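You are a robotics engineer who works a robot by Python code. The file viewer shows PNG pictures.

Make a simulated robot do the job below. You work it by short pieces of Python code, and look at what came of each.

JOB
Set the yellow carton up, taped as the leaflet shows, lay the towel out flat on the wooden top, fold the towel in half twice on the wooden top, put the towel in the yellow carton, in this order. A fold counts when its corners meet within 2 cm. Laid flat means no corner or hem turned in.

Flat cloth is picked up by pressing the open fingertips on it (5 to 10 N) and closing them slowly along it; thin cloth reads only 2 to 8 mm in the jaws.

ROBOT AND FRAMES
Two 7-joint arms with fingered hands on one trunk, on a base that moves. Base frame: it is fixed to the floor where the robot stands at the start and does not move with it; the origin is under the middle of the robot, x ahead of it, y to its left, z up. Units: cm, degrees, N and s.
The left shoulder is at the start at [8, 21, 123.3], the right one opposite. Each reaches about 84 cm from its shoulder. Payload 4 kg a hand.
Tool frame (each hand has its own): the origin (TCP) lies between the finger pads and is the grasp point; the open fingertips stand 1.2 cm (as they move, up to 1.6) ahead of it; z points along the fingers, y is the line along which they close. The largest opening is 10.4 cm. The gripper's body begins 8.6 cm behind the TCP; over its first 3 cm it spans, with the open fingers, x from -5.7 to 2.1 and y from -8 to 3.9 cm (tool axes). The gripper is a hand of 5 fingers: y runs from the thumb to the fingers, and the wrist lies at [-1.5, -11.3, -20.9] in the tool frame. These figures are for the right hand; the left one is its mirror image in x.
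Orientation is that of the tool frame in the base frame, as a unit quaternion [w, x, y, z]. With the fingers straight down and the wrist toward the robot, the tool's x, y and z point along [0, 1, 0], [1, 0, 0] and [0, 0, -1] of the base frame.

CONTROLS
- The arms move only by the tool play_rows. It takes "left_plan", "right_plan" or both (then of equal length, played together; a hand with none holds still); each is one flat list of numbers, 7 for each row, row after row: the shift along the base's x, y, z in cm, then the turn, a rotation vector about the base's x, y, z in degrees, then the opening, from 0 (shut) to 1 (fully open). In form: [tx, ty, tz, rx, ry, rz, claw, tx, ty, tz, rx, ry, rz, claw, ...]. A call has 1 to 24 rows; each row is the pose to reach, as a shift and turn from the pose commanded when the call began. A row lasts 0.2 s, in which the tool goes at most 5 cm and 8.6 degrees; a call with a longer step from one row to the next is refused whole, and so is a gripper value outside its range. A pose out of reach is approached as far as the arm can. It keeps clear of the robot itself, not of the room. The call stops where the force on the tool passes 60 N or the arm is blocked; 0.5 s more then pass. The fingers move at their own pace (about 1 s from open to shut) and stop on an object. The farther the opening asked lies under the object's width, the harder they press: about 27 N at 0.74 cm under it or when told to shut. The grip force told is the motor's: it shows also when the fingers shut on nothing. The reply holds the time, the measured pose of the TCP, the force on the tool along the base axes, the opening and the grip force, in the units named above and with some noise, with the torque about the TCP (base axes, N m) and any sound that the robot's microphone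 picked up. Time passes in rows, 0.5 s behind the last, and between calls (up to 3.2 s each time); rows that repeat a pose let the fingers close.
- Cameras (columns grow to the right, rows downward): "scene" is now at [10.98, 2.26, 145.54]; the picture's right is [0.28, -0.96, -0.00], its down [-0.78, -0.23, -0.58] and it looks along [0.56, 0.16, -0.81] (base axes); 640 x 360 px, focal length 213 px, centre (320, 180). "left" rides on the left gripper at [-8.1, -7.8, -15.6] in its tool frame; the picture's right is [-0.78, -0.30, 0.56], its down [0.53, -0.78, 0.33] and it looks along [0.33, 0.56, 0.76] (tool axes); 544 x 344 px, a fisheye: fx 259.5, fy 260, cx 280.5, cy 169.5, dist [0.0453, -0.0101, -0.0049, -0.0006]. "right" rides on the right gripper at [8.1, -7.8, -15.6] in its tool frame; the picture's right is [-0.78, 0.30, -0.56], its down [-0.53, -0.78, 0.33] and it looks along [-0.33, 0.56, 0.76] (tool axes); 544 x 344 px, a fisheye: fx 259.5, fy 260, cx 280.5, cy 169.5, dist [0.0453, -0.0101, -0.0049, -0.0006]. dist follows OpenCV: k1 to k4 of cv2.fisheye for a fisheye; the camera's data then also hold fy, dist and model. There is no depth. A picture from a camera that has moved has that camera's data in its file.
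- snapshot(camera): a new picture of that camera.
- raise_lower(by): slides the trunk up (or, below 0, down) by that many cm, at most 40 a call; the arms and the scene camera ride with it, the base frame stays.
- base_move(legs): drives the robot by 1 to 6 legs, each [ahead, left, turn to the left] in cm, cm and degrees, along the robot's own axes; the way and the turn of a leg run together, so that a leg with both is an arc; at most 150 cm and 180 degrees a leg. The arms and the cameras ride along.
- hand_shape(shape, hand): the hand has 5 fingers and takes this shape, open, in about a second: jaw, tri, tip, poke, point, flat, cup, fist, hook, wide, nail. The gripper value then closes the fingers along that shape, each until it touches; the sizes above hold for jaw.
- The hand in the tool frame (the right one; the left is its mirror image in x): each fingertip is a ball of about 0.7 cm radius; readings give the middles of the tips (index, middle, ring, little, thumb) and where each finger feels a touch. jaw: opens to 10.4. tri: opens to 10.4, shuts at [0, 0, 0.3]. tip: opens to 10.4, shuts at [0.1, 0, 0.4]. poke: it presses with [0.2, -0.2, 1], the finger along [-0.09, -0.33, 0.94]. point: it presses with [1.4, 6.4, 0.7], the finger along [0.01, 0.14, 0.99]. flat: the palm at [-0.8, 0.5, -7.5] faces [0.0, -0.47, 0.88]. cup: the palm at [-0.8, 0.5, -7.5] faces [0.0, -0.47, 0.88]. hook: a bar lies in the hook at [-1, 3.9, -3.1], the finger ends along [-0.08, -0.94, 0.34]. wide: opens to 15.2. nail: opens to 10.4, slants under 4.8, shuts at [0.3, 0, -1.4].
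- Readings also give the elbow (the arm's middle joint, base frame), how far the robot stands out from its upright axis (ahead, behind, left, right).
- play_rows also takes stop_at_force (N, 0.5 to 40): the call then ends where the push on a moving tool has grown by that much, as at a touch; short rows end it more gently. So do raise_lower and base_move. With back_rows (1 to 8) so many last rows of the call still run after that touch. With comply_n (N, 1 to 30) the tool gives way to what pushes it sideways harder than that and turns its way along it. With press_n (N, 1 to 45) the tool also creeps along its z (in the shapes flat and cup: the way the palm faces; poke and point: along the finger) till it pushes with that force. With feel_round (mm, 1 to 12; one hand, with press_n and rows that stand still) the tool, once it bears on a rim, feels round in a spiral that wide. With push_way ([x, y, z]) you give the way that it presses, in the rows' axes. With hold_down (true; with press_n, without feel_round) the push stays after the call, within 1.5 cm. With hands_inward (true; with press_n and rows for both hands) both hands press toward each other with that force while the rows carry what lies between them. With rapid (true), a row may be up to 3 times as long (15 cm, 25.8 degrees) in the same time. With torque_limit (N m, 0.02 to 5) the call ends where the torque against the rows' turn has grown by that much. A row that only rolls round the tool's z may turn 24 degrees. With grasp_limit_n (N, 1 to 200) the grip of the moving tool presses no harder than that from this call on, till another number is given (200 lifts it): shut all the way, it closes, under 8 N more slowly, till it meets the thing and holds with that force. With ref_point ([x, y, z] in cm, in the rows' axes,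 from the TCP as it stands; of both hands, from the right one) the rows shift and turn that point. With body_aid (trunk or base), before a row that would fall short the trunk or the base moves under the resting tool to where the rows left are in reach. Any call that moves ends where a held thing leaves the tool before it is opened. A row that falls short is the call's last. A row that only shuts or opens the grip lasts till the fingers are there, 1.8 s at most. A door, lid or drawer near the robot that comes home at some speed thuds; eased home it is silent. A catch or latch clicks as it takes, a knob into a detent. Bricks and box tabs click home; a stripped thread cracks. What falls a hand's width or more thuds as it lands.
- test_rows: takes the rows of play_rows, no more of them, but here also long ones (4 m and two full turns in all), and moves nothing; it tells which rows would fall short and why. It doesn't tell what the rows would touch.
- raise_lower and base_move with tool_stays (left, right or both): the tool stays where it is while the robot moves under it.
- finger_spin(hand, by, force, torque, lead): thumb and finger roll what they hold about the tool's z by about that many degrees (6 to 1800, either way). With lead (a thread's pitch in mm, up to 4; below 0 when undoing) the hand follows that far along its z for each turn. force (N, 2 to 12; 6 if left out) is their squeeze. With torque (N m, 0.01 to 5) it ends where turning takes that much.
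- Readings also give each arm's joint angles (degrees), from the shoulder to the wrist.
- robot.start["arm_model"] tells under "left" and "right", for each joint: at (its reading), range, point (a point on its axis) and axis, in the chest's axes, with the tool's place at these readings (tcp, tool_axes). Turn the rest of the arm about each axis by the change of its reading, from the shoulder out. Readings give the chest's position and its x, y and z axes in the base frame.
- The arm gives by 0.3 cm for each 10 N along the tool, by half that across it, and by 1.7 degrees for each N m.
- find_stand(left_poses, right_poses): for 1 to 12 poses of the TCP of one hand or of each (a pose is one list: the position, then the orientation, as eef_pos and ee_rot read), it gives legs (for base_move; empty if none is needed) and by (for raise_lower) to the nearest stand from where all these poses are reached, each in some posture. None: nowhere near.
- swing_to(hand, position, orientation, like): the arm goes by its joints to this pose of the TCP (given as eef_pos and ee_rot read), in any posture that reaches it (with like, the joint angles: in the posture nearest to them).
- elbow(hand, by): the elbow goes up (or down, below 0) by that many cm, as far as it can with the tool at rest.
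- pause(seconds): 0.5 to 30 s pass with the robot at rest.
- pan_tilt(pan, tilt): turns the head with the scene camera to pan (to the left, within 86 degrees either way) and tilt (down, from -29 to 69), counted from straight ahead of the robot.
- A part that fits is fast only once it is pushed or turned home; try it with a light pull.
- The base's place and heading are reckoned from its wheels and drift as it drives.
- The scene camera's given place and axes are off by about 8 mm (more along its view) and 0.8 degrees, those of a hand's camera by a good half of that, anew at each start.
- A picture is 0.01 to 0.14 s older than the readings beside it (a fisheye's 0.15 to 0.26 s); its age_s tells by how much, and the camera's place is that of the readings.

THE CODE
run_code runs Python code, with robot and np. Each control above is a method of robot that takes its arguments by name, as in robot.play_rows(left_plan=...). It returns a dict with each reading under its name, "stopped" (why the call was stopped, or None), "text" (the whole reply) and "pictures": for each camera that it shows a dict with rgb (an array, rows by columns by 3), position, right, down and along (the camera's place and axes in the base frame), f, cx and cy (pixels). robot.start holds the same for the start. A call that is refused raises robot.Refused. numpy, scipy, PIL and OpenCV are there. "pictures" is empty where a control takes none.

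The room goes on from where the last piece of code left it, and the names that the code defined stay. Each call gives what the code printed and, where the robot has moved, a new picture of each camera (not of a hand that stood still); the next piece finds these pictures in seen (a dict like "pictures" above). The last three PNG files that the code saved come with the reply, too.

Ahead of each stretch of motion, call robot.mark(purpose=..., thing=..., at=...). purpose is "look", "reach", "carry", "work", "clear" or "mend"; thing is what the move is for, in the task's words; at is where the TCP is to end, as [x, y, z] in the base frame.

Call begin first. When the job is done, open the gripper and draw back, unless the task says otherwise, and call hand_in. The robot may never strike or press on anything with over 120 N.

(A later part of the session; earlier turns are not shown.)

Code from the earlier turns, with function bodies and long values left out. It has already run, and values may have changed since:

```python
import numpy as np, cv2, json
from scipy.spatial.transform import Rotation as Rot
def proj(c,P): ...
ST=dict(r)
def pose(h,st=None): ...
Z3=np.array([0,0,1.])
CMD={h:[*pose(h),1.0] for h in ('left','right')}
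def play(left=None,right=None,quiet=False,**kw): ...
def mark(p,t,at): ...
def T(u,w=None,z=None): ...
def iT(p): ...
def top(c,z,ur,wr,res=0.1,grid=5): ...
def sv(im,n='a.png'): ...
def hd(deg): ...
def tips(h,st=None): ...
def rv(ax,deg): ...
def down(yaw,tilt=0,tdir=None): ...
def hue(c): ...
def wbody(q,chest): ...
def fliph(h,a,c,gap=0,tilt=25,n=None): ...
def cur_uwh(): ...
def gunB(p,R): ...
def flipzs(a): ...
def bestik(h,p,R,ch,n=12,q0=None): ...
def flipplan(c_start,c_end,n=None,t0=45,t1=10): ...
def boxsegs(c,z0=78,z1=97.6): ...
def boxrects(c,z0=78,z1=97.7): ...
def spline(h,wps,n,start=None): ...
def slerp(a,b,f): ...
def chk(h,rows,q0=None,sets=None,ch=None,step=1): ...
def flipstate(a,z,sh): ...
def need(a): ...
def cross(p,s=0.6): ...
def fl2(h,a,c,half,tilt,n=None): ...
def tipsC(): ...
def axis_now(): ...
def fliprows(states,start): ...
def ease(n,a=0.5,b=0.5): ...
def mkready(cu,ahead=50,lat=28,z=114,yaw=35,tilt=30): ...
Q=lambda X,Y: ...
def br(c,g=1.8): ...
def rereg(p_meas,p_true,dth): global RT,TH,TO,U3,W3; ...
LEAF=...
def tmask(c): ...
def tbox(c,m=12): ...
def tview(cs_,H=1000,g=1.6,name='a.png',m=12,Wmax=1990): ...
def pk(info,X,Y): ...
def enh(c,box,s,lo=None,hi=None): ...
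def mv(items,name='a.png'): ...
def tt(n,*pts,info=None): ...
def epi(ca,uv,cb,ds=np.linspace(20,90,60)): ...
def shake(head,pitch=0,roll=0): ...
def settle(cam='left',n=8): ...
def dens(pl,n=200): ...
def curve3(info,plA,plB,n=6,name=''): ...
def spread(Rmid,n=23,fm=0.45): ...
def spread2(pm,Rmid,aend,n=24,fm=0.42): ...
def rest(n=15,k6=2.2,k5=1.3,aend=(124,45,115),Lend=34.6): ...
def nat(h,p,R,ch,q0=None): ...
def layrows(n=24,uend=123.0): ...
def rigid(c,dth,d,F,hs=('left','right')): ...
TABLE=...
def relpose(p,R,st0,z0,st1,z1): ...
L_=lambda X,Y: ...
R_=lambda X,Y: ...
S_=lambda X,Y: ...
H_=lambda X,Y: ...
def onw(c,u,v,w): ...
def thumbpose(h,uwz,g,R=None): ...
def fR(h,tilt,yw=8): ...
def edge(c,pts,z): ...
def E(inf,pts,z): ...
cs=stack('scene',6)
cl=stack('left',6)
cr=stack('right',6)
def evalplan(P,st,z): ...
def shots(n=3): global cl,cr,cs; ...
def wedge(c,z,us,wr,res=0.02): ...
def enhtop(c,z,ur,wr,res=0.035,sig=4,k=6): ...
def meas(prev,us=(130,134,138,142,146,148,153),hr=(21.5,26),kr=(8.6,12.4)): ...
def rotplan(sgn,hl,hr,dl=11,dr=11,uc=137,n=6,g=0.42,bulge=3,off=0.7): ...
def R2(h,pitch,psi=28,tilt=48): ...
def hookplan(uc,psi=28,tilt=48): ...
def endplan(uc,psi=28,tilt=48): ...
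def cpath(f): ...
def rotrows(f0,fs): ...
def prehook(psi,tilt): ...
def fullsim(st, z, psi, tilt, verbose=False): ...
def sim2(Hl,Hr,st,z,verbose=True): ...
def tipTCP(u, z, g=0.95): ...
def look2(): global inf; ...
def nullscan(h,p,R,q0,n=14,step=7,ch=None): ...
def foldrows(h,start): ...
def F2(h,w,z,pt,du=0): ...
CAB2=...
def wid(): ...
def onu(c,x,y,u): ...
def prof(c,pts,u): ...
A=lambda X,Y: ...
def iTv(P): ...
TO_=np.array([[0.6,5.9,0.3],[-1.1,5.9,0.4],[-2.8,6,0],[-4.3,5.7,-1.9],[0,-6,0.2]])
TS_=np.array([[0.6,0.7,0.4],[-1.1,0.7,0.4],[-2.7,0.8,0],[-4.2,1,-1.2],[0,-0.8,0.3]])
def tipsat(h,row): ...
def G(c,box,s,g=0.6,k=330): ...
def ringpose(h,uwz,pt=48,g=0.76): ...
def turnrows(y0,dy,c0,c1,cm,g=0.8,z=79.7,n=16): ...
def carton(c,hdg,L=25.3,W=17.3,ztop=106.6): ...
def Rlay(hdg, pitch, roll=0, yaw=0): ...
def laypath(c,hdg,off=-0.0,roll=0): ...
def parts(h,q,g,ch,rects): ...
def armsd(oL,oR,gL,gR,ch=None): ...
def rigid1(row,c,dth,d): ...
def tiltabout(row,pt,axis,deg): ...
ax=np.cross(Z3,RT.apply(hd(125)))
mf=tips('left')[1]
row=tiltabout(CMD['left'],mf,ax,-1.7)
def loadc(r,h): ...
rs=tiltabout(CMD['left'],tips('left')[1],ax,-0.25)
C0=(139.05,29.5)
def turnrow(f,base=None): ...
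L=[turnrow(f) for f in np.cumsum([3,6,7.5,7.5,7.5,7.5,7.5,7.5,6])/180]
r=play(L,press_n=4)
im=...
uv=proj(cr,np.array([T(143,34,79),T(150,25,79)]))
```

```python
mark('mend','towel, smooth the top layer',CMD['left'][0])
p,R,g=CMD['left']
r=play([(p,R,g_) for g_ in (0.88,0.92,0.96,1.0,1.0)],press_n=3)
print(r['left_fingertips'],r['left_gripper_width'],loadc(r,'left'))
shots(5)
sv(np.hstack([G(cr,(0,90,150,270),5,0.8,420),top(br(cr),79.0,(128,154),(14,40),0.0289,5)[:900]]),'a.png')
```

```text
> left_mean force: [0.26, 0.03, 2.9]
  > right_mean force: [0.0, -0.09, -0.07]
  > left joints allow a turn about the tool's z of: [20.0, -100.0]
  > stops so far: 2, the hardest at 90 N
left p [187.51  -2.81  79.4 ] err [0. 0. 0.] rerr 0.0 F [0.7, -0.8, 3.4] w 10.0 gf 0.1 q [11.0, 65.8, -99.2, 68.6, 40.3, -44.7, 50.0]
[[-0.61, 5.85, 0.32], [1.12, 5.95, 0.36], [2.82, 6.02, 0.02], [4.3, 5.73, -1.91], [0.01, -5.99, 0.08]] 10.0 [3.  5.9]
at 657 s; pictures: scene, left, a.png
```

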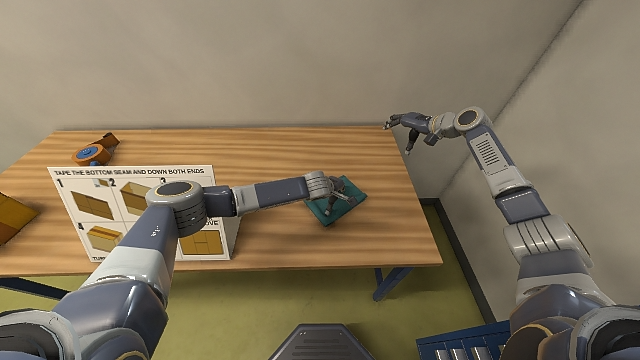

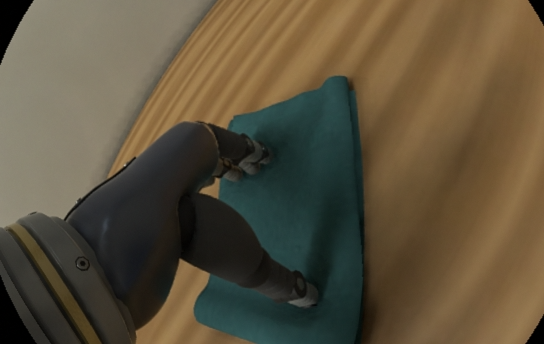

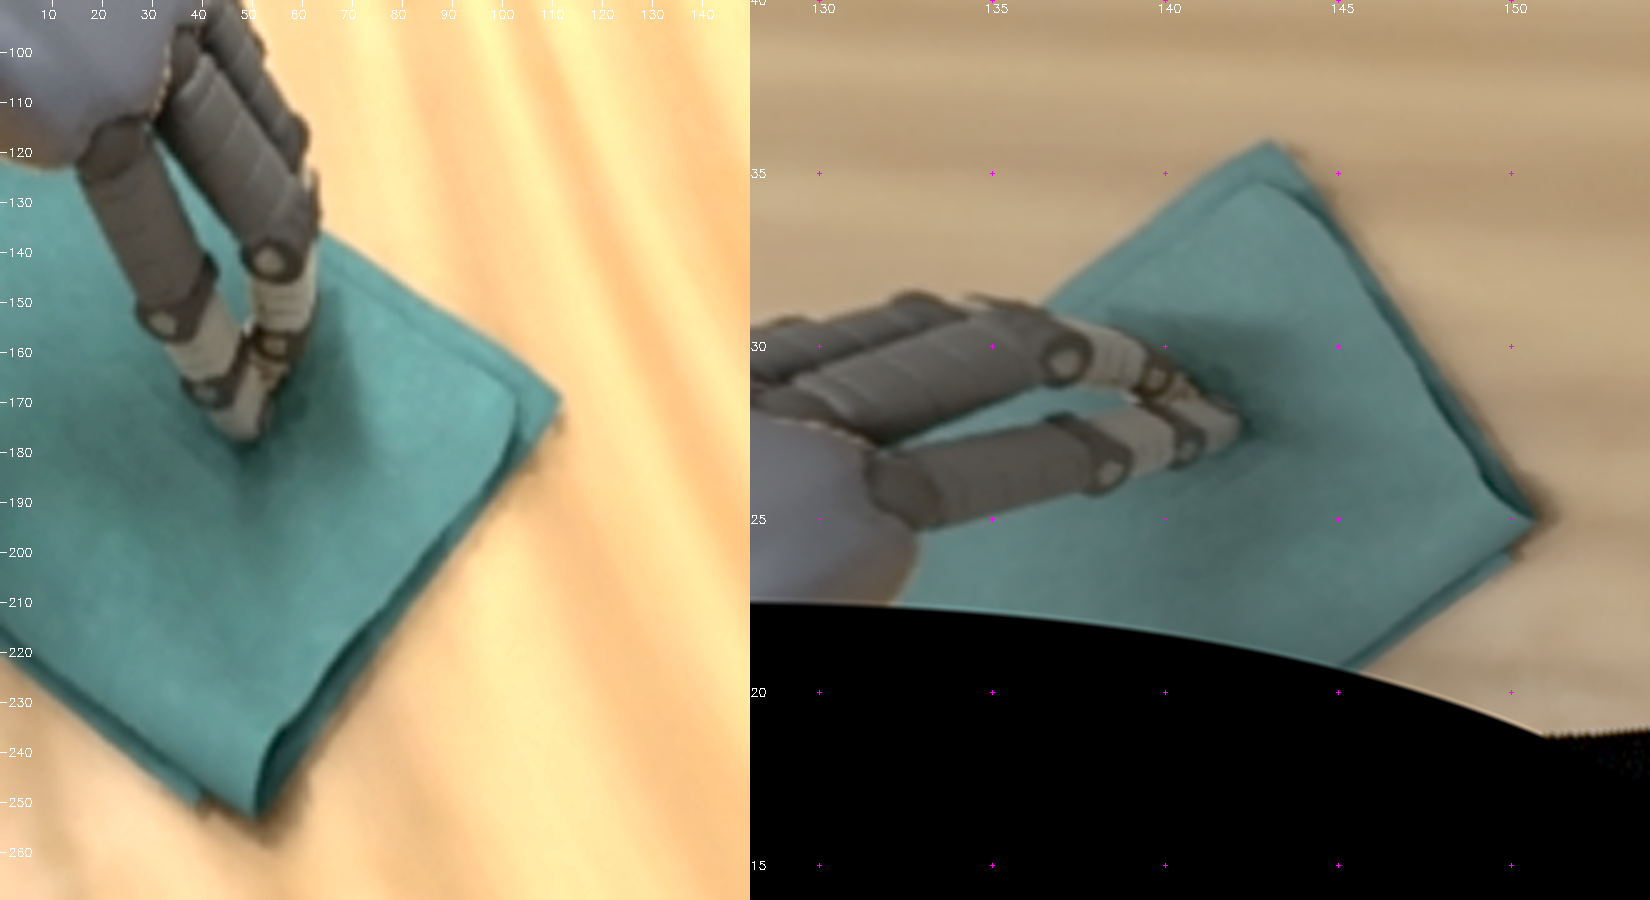

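```python
print(iTv(tips('left')).round(2).tolist())
tp=tips('left'); d=tp[1]*0.5+tp[0]*0.5-tp[4]; d[2]=0; ax=np.cross(Z3,d/np.linalg.norm(d))
rs=tiltabout(CMD['left'],tp[1],ax,-1.5); print(tipsat('left',rs).round(2).tolist())
C0=(138.5,24.6)
def turnrow(a,base): f=a/126; return rigid1(base,C0,-a,(-2.5*f,-10.8*f**1.5))
A1=np.cumsum([0,0,3,6,7.5,7.5,7.5,7.5,7.5,7.5,6])
L=[turnrow(a,rs) for a in A1]
mark('work','towel, turn it on the top',T(136,14,79.5))
r=play(L,press_n=4)
print(r['left_fingertips'],r['left_gripper_width'],loadc(r,'left'))
shots(4)
im=np.hstack([top(br(cr),79.0,(122,154),(4,40),0.05,5),top(br(cl),79.0,(122,154),(4,40),0.05,5),top(br(cs),79.0,(122,154),(4,40),0.05,5)]); sv(im,'b.png')
```

```text
[[141.76, 27.68, 79.16], [140.31, 28.63, 79.14], [138.87, 29.53, 79.49], [137.44, 29.99, 81.42], [135.32, 17.72, 79.23]]
[[141.77, 27.73, 79.18], [140.3, 28.58, 79.09], [138.87, 29.5, 79.51], [137.39, 29.91, 81.4], [135.33, 17.72, 78.8]]
  > left joints allow a turn about the tool's z of: [40.0, -20.0]
  > stops so far: 2, the hardest at 90 N
left p [184.51  -4.76  79.24] err [0. 0. 0.] rerr 0.0 F [0.8, 0.2, 5.2] w 9.63 gf 0.1 q [14.9, 63.9, -89.3, 53.0, 103.9, -52.5, -63.9]
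[[-0.61, 5.85, 0.32], [1.12, 5.95, 0.36], [2.82, 6.02, 0.02], [4.3, 5.73, -1.91], [-0.41, -5.88, 0.09]] 9.63 [-2.1 -0.2]
at 662 s; pictures: scene, left, b.png
```

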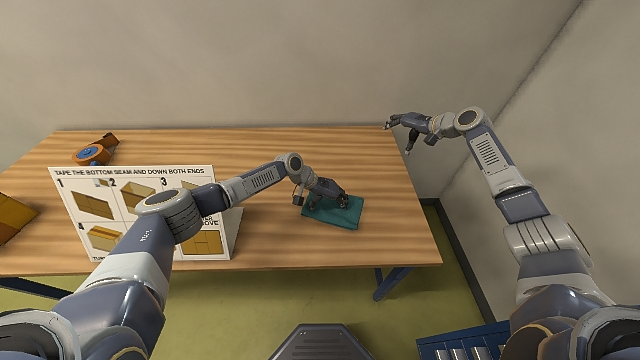

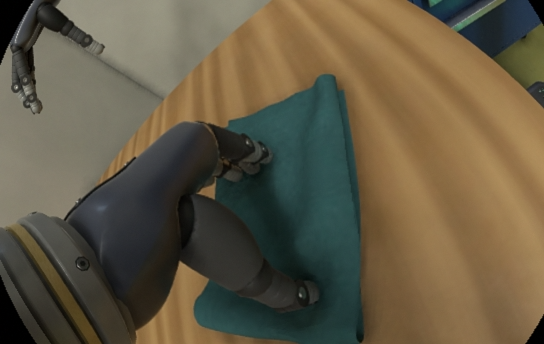

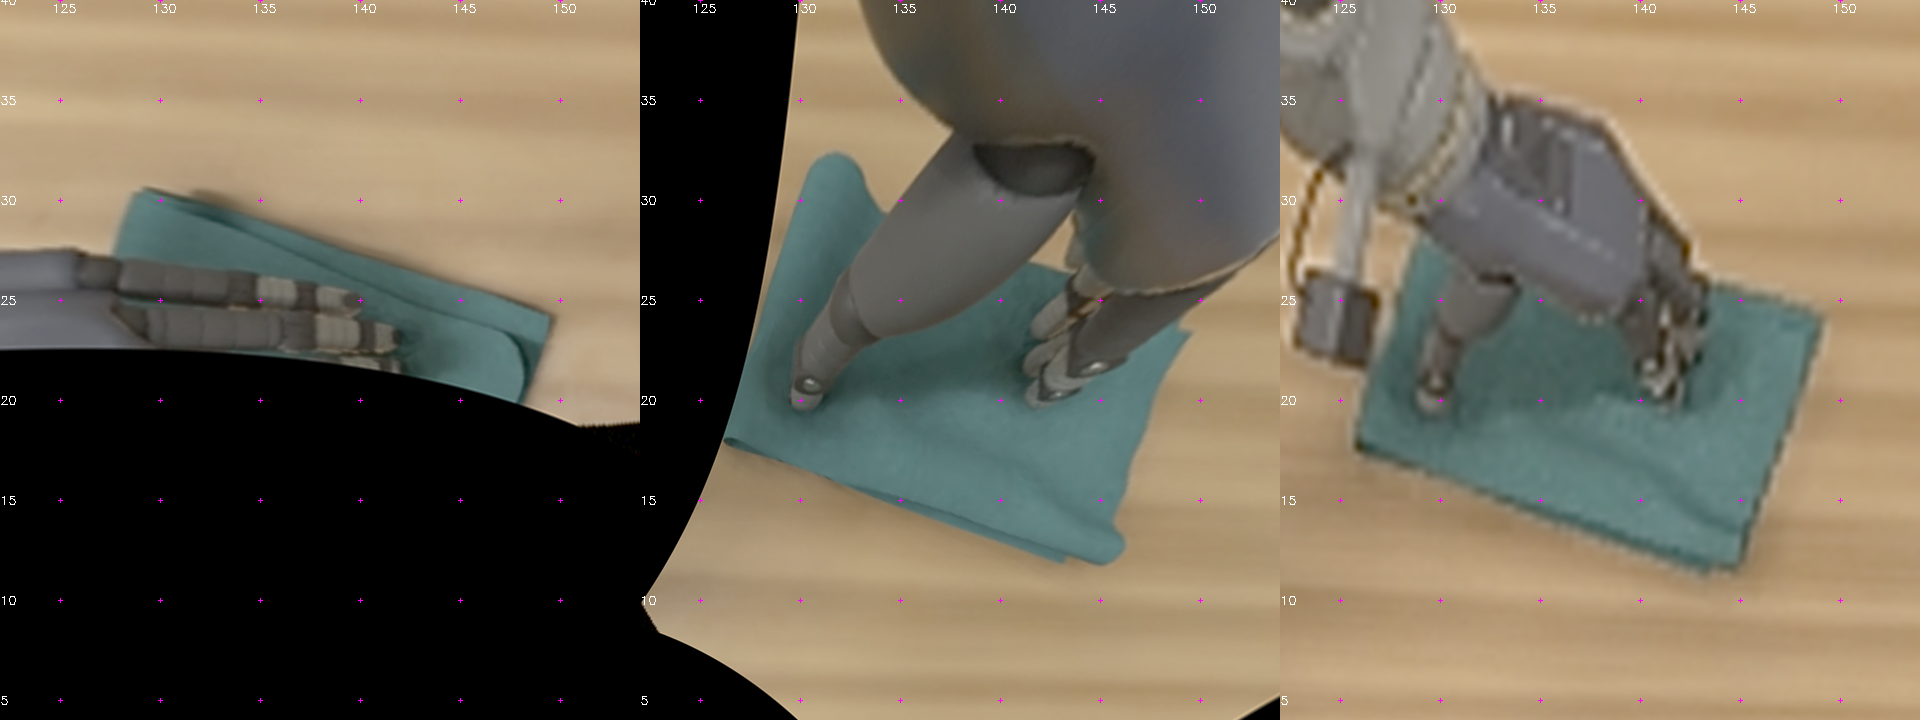

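```python
shots(6)
uv=proj(cr,np.array([T(149,24,79),T(129,30,79)])); print(uv)
sv(np.hstack([G(cr,(0,100,90,270),5,0.8,420),G(cl,(190,60,380,230),5,0.8,420),]),'a.png')
sv(G(cs,(295,185,372,238),16,0.8,380),'b.png')
```

```text
[[ 36.96 241.03]
 [ 46.88  98.58]]
at 667 s; pictures: a.png, b.png
```

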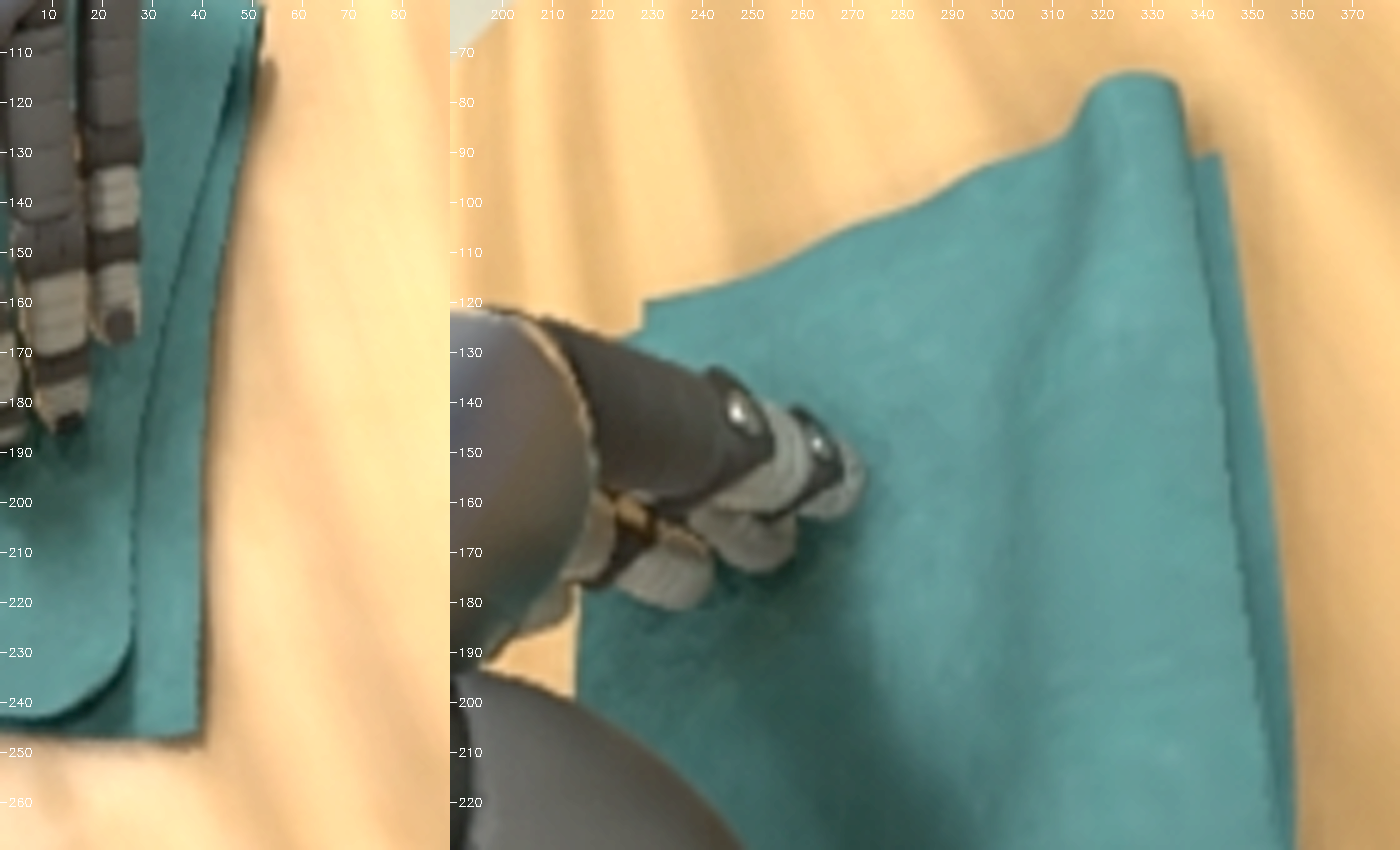

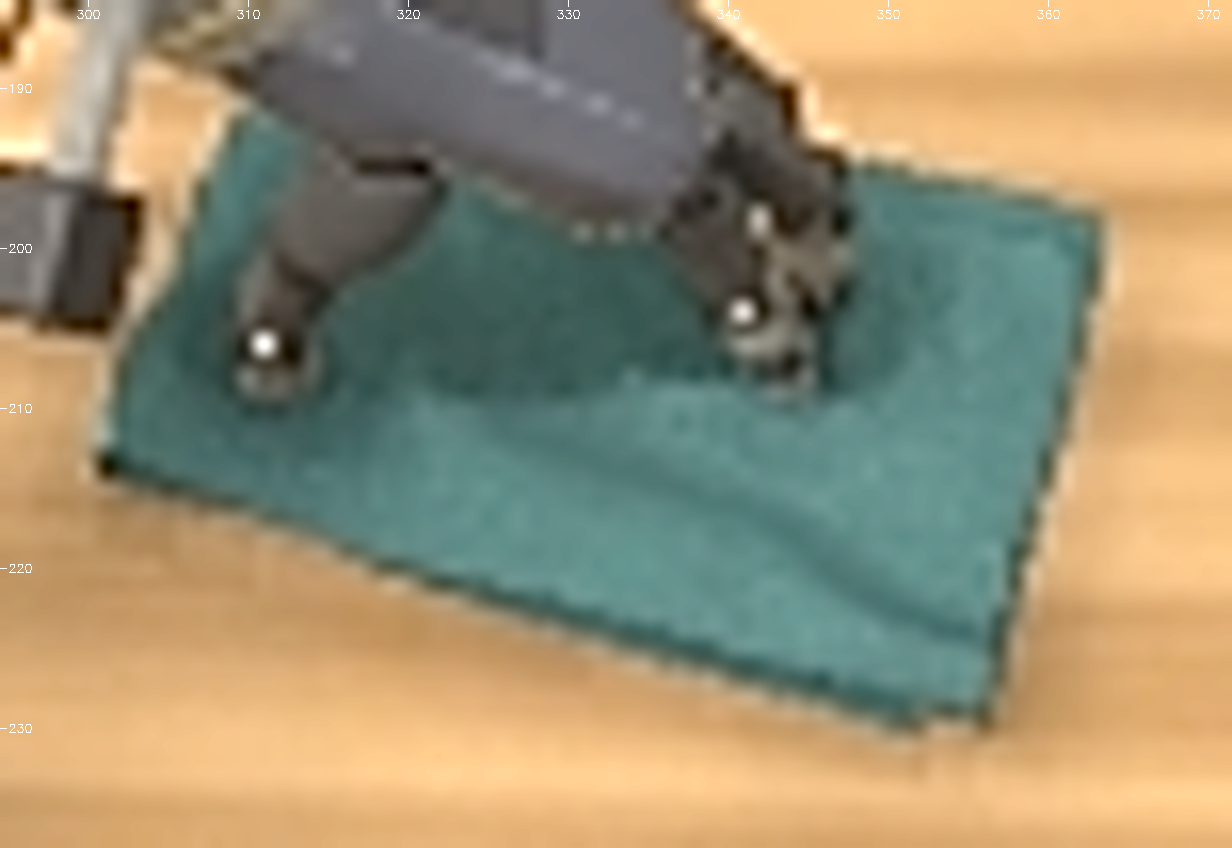

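```python
PC=np.array([137.3,21.0,0]); PH=-18.5
def pad(a,b,z=0,pc=None,ph=None):
    pc=PC if pc is None else pc; ph=PH if ph is None else ph
    return pc+hd(ph)*a+hd(ph+90)*b+Z3*z
pL,RL,_=CMD['left']; pR,RR,_=CMD['right']
rA=(T(pad(-0.9,-1.0,86)),down(PH+180),1.0)
RLp=down(40,25,220)
n=16
L=spline('left',[(pL+[0,0,3.5],RL,1.0),(T(128,16,95),Rot.from_rotvec((RLp*RL.inv()).as_rotvec()*0.5)*RL,1.0),(T(122,11,108),RLp,1.0)],n)
Rr=spline('right',[(T(150,30,94),Rot.from_rotvec((rA[1]*RR.inv()).as_rotvec()*0.5)*RR,1.0),rA],n-4); Rr=[tuple(CMD['right'])]*4+Rr
oL=chk('left',L,sets={'leaf':LEAF}); oR=chk('right',Rr,sets={'cab':CAB2,'tab':TABLE}); print(armsd(oL,oR,1,1))
r0=(T(pad(-0.9,-1.0,79.4)),down(PH+180),1.0); pv=pad(6,-1)
TR=[rigid1(r0,pv,-71.5*f,(0,0)) for f in np.linspace(0,1,7)]
oT=chk('right',TR,q0=oR[-1][0],sets={'cab':CAB2}); print(armsd([oL[-1]]*7,oT,1,1), iT(TR[-1][0]), iT(oT[-1][3][3]))
```

```text
left max step 2.4 4.4
right max step 2.9 5.0
left ep 0.0 marg [51, 55, 57, 57, 58, 58, 59, 53, 48, 43, 38, 34, 31, 28, 25, 24] q [ 68.  65. -69. 123.  80. -58.  -2.]
    leaf [4.1, 4.3, 4.4, 4.4, 4.2, 4.9, 5.2, 6.2, 7.6, 8.9, 10.6, 11.8, 13.0, 13.8, 14.6, 15.0]
right ep 0.0 marg [48, 48, 48, 48, 50, 54, 55, 53, 51, 50, 50, 50, 50, 50, 51, 51] q [ 27.  57. -72.  72.  75. -64. -39.]
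    cab [8.1, 8.1, 8.1, 8.1, 7.9, 7.8, 7.9, 8.1, 8.3, 8.5, 8.6, 8.8, 9.2, 9.7, 10.3, 10.6]
    tab [14.8, 14.8, 14.8, 14.8, 14.8, 14.7, 14.5, 14.2, 13.7, 12.9, 12.0, 10.9, 9.7, 8.4, 7.4, 6.8]
[22.0, 21.4, 21.6, 22.2, 21.4, 19.6, 18.1, 16.7, 15.4, 14.1, 13.3, 12.6, 12.5, 12.9, 13.2, 13.6]
right ep 0.0 marg [57, 61, 63, 63, 60, 56, 51] q [ 25.  42. -69.  76.  14. -64.  43.]
    cab [10.1, 9.4, 8.8, 8.6, 8.6, 9.0, 9.2]
[17.0, 16.5, 15.5, 14.6, 14.1, 13.8, 13.8] [142.67  25.05  79.4 ] [163.58  -9.07  97.33]
at 667 s; pictures: none, as the robot has not moved
```

```python
mark('reach','towel',rA[0])
r=play(L,Rr)
shots(5)
im=np.hstack([top(br(cr),79.0,(122,154),(6,36),0.05,5),top(br(cl),79.0,(122,154),(6,36),0.05,5),top(br(cs),79.0,(122,154),(6,36),0.05,5)]); sv(im,'b.png')
```

```text
> left joints allow a turn about the tool's z of: [190.0, -140.0]
  > right joints allow a turn about the tool's z of: [110.0, -80.0]
  > stops so far: 2, the hardest at 90 N
left p [169.35 -11.2  107.88] err [ 0.22 -0.   -0.12] rerr 0.5 F [0.6, 0.0, 0.0] w 9.92 gf 0.2 q [72.8, 83.1, -80.6, 123.8, 87.1, -39.2, 2.2]
right p [184.97  -5.05  86.03] err [ 0.12 -0.16  0.03] rerr 0.2 F [-0.2, -0.3, -0.6] w 10.18 gf 0.0 q [29.2, 60.7, -77.7, 74.0, 79.6, -61.4, -36.8]
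at 671 s; pictures: scene, right, left, b.png
```

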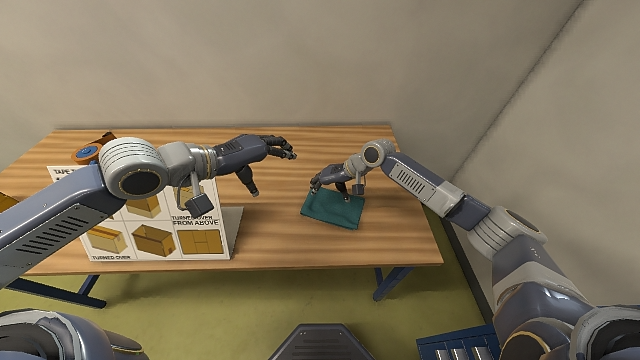

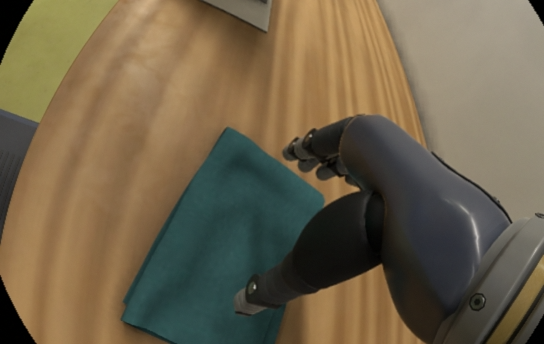

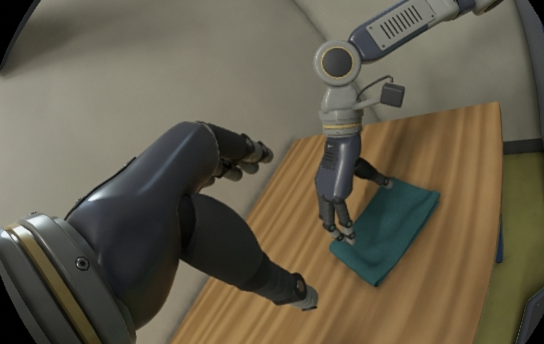

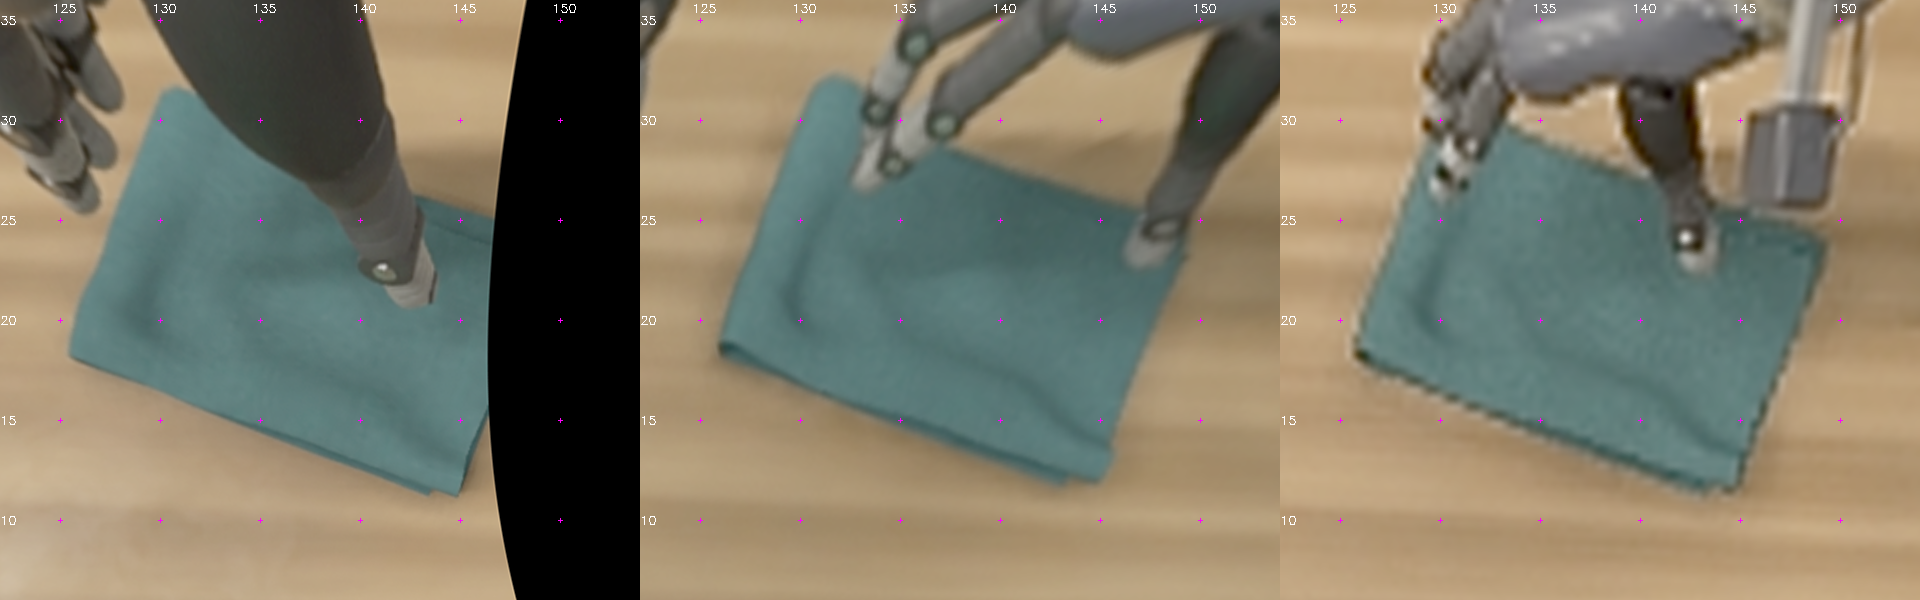

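```python
GEO=dict(cs=cs,cl=cl,cr=cr,pl=pose('left'),pr=pose('right'))
yw=175
Rs=down(yw,-5,yw+180) if False else RT*rv(np.cross(Z3,hd(yw)),-5)*RT.inv()*down(yw)   # fingers 1 cm higher than the thumb
def thp(h,P,R,g):
    t=TS_[4]+(TO_[4]-TS_[4])*g
    return (T(P)-R.apply(t),R,g)
R0=CMD['right'][1]
def mixR(A,B,f): return Rot.from_rotvec((B*A.inv()).as_rotvec()*f)*A
print(iTv(tips('right')).round(1).tolist())
K=[(5.9,-2.2,85.3,0.2),(6.9,-4.6,84.0,0.6),(7.7,-6.4,82.4,0.95),(8.0,-6.6,81.0,1),(8.0,-5.6,80.1,1),(8.0,-4.4,79.6,1),(8.0,-3,79.5,1),(8.0,-1.5,79.5,1),(8.0,0,79.5,1),(8,1.5,79.5,1),(8,2.5,79.5,1)]
Rr=[thp('right',pad(a,b,z),mixR(R0,Rs,f),1.0) for a,b,z,f in K]
print(tipsat('right',Rr[5]).round(1).tolist(),tipsat('right',Rr[-1]).round(1).tolist())
o=chk('right',Rr,sets={'cab':CAB2})
mark('mend','towel, smooth the top layer',Rr[-1][0])
r=play(None,Rr)
print(iTv(tips('right')).round(2).tolist())
shots(5)
im=np.hstack([top(br(cr),79.0,(122,154),(6,36),0.05,5),top(br(cl),79.0,(122,154),(6,36),0.05,5),top(br(cs),79.0,(122,154),(6,36),0.05,5)]); sv(im,'b.png')
```

```text
[[130.5, 21.5, 85.7], [131.1, 23.1, 85.6], [131.6, 24.8, 86.0], [132.2, 26.1, 87.9], [142.0, 18.3, 85.8]]
[[131.6, 14.7, 80.5], [131.8, 16.4, 80.4], [131.8, 18.1, 80.8], [132.4, 19.6, 82.7], [143.5, 14.3, 79.6]] [[133.8, 21.3, 80.4], [133.9, 23.0, 80.3], [134.0, 24.7, 80.7], [134.6, 26.1, 82.6], [145.7, 20.8, 79.5]]
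right ep 0.0 marg [53, 52, 51, 51, 52, 51, 51, 50, 49, 49, 48] q [ 27.  55. -70.  55.  90. -67. -73.]
    cab [9.4, 6.8, 4.9, 4.5, 5.0, 5.6, 6.4, 7.3, 8.3, 9.4, 10.2]
  > right joints allow a turn about the tool's z of: [220.0, -50.0]
  > stops so far: 2, the hardest at 90 N
right p [188.76  -4.69  80.33] err [ 0.17 -0.07  0.11] rerr 0.2 F [0.4, -0.9, -0.7] w 10.18 gf 0.0 q [28.4, 55.6, -73.8, 56.7, 92.7, -65.5, -71.9]
[[134.04, 21.22, 80.52], [134.21, 22.9, 80.39], [134.28, 24.68, 80.79], [134.8, 26.07, 82.67], [145.86, 20.79, 79.63]]
at 674 s; pictures: scene, right, b.png
```

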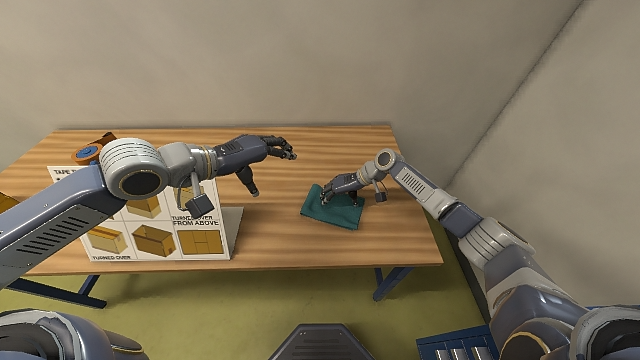

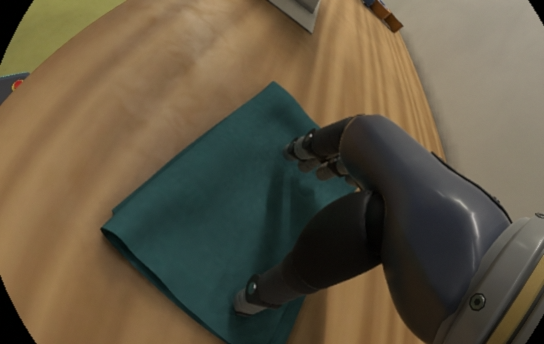

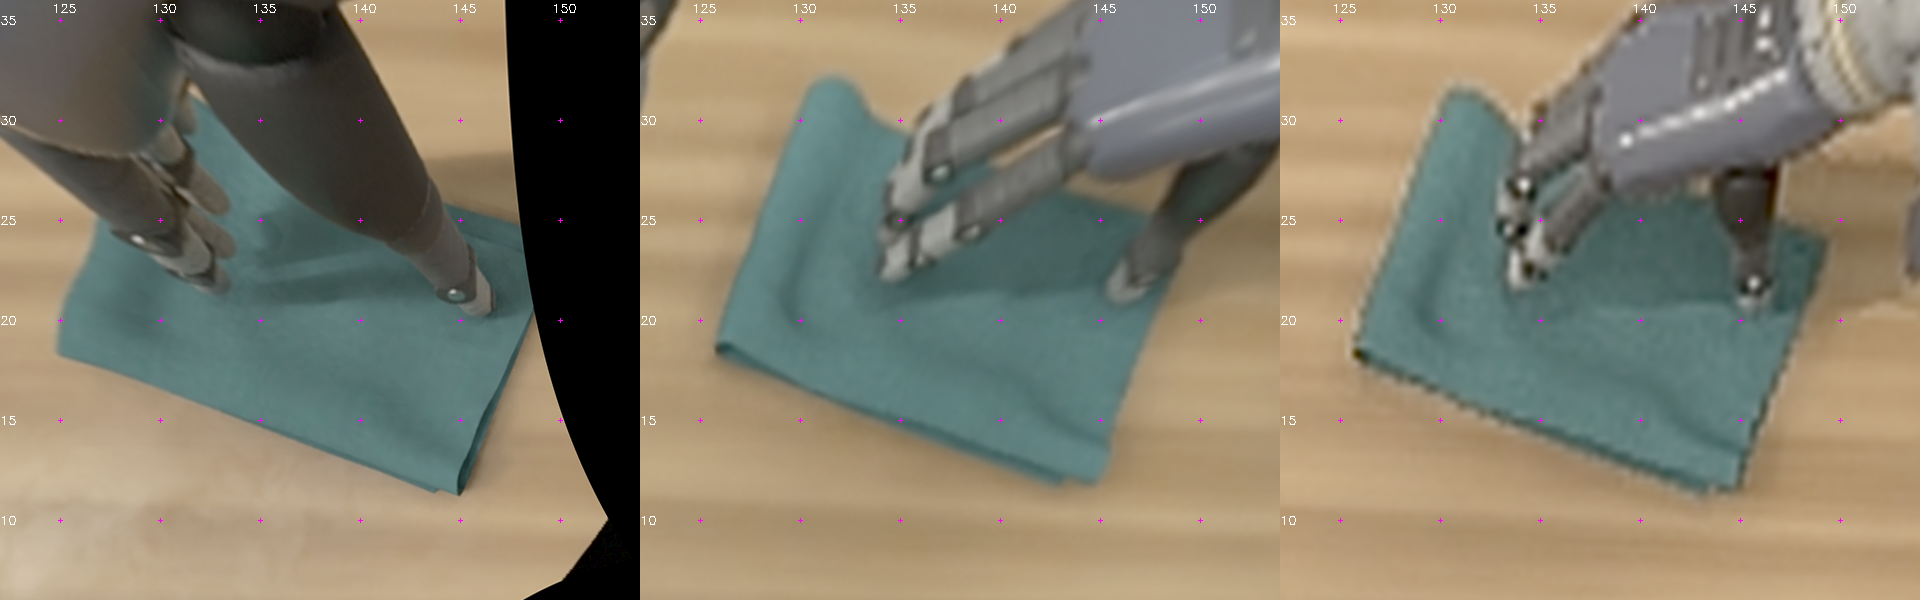

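```python
Rl=RT*rv(np.cross(Z3,hd(yw)),-1.1)*RT.inv()*down(yw)
r0=thp('right',pad(8,2.5,79.08),Rl,1.0); print(tipsat('right',r0).round(2).tolist())
pre=[thp('right',pad(8,2.5,79.35),mixR(Rs,Rl,0.6),1.0),r0]
pv=pad(12,2.0)
def tr(a):
    f=a/71.5; return rigid1(r0,pv,-a,np.array([-7.5,0.0])*(1-(1-f)**2))
A1=np.cumsum([0,0,3,6,7.5,7.5,7.5,7.5,7.5,7.5,7.5,6,4]); print(A1[-1])
TR=[tr(a) for a in A1]
print([tipsat('right',x)[[1,4],:2].round(1).tolist() for x in TR[::3]])
o=chk('right',TR,sets={'cab':CAB2}); print(armsd([[ST['left_joint angles']]]*len(o),o,1,1))
mark('work','towel, turn it on the top',TR[-1][0])
r=play(None,pre,quiet=True)
r=play(None,TR,press_n=4)
print(r['right_fingertips'],r['right_gripper_width'],loadc(r,'right'))
shots(5)
im=np.hstack([top(br(cr),79.0,(122,154),(14,48),0.05,5),top(br(cl),79.0,(122,154),(14,48),0.05,5),top(br(cs),79.0,(122,154),(14,48),0.05,5)]); sv(im,'b.png')
```

```text
[[133.77, 21.27, 79.21], [133.92, 22.97, 79.11], [133.98, 24.67, 79.51], [134.44, 26.13, 81.4], [145.68, 20.83, 79.08]]
71.5
[[[133.9, 23.0], [145.7, 20.8]], [[132.9, 25.3], [144.2, 21.4]], [[133.1, 30.4], [142.0, 22.5]], [[136.4, 33.8], [141.5, 23.1]], [[140.6, 34.9], [142.3, 23.1]]]
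right ep 0.0 marg [50, 50, 51, 54, 55, 56, 57, 58, 59, 60, 61, 62, 63] q [ 23.  51. -73.  65.  30. -52.  30.]
    cab [11.2, 11.1, 11.2, 11.5, 11.7, 11.8, 11.9, 11.9, 11.9, 11.8, 11.6, 11.4, 11.3]
[21.6, 21.6, 21.1, 19.7, 18.2, 17.0, 16.0, 15.3, 14.8, 14.5, 14.4, 14.5, 14.7]
  > right joints allow a turn about the tool's z of: [210.0, -50.0]
  > stops so far: 2, the hardest at 90 N
  > right joints allow a turn about the tool's z of: [100.0, -80.0]
  > stops so far: 2, the hardest at 90 N
right p [191.28   2.61  79.4 ] err [0. 0. 0.] rerr 0.0 F [-0.4, 0.3, 2.9] w 9.34 gf 0.0 q [23.4, 51.8, -74.8, 65.7, 31.2, -52.1, 30.8]
[[0.63, 5.84, 0.32], [-1.1, 5.95, 0.41], [-2.84, 5.93, 0.06], [-4.27, 5.71, -1.85], [0.07, -5.69, 0.09]] 9.34 [ 0.4 -3.4]
at 681 s; pictures: scene, right, b.png
```

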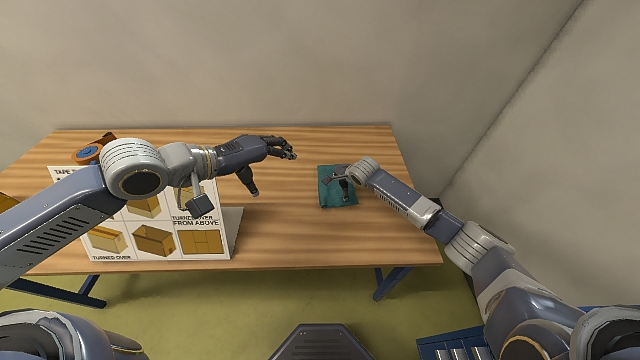

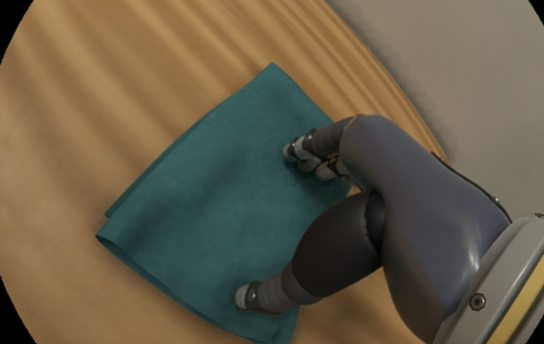

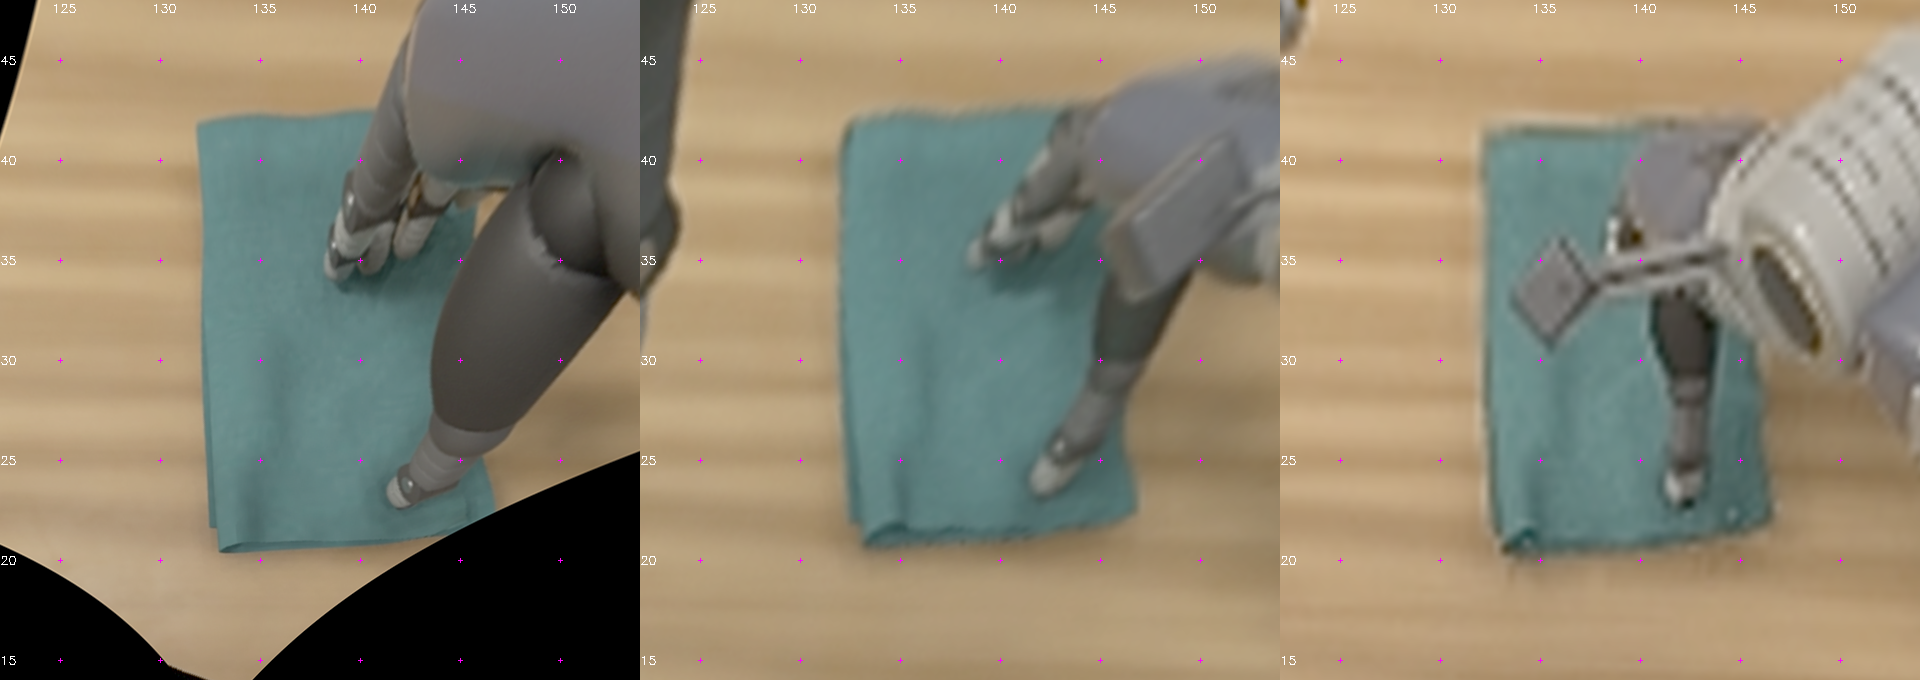

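```python
shots(8)
for c in (cs,cl,cr): print(proj(c,np.array([T(133,20.5,79),T(146.5,22,79)])).round(0).tolist())
sv(np.hstack([G(cs,(315,188,365,215),18,0.8,400)]),'a.png')
uv=proj(cl,np.array([T(133,20.5,79),T(146.5,22,79)])); x0,y0=(uv.min(0)-14).astype(int); x1,y1=(uv.max(0)+14).astype(int)
sv(G(cl,(x0,y0,x1,y1),11,0.8,420),'b.png')
sv(G(cr,(80,195,330,344),6,0.8,440),'c.png')
```

```text
[[320.0, 207.0], [357.0, 203.0]]
[[380.0, 248.0], [394.0, 187.0]]
[[96.0, 235.0], [283.0, 347.0]]
at 687 s; pictures: a.png, b.png, c.png
```

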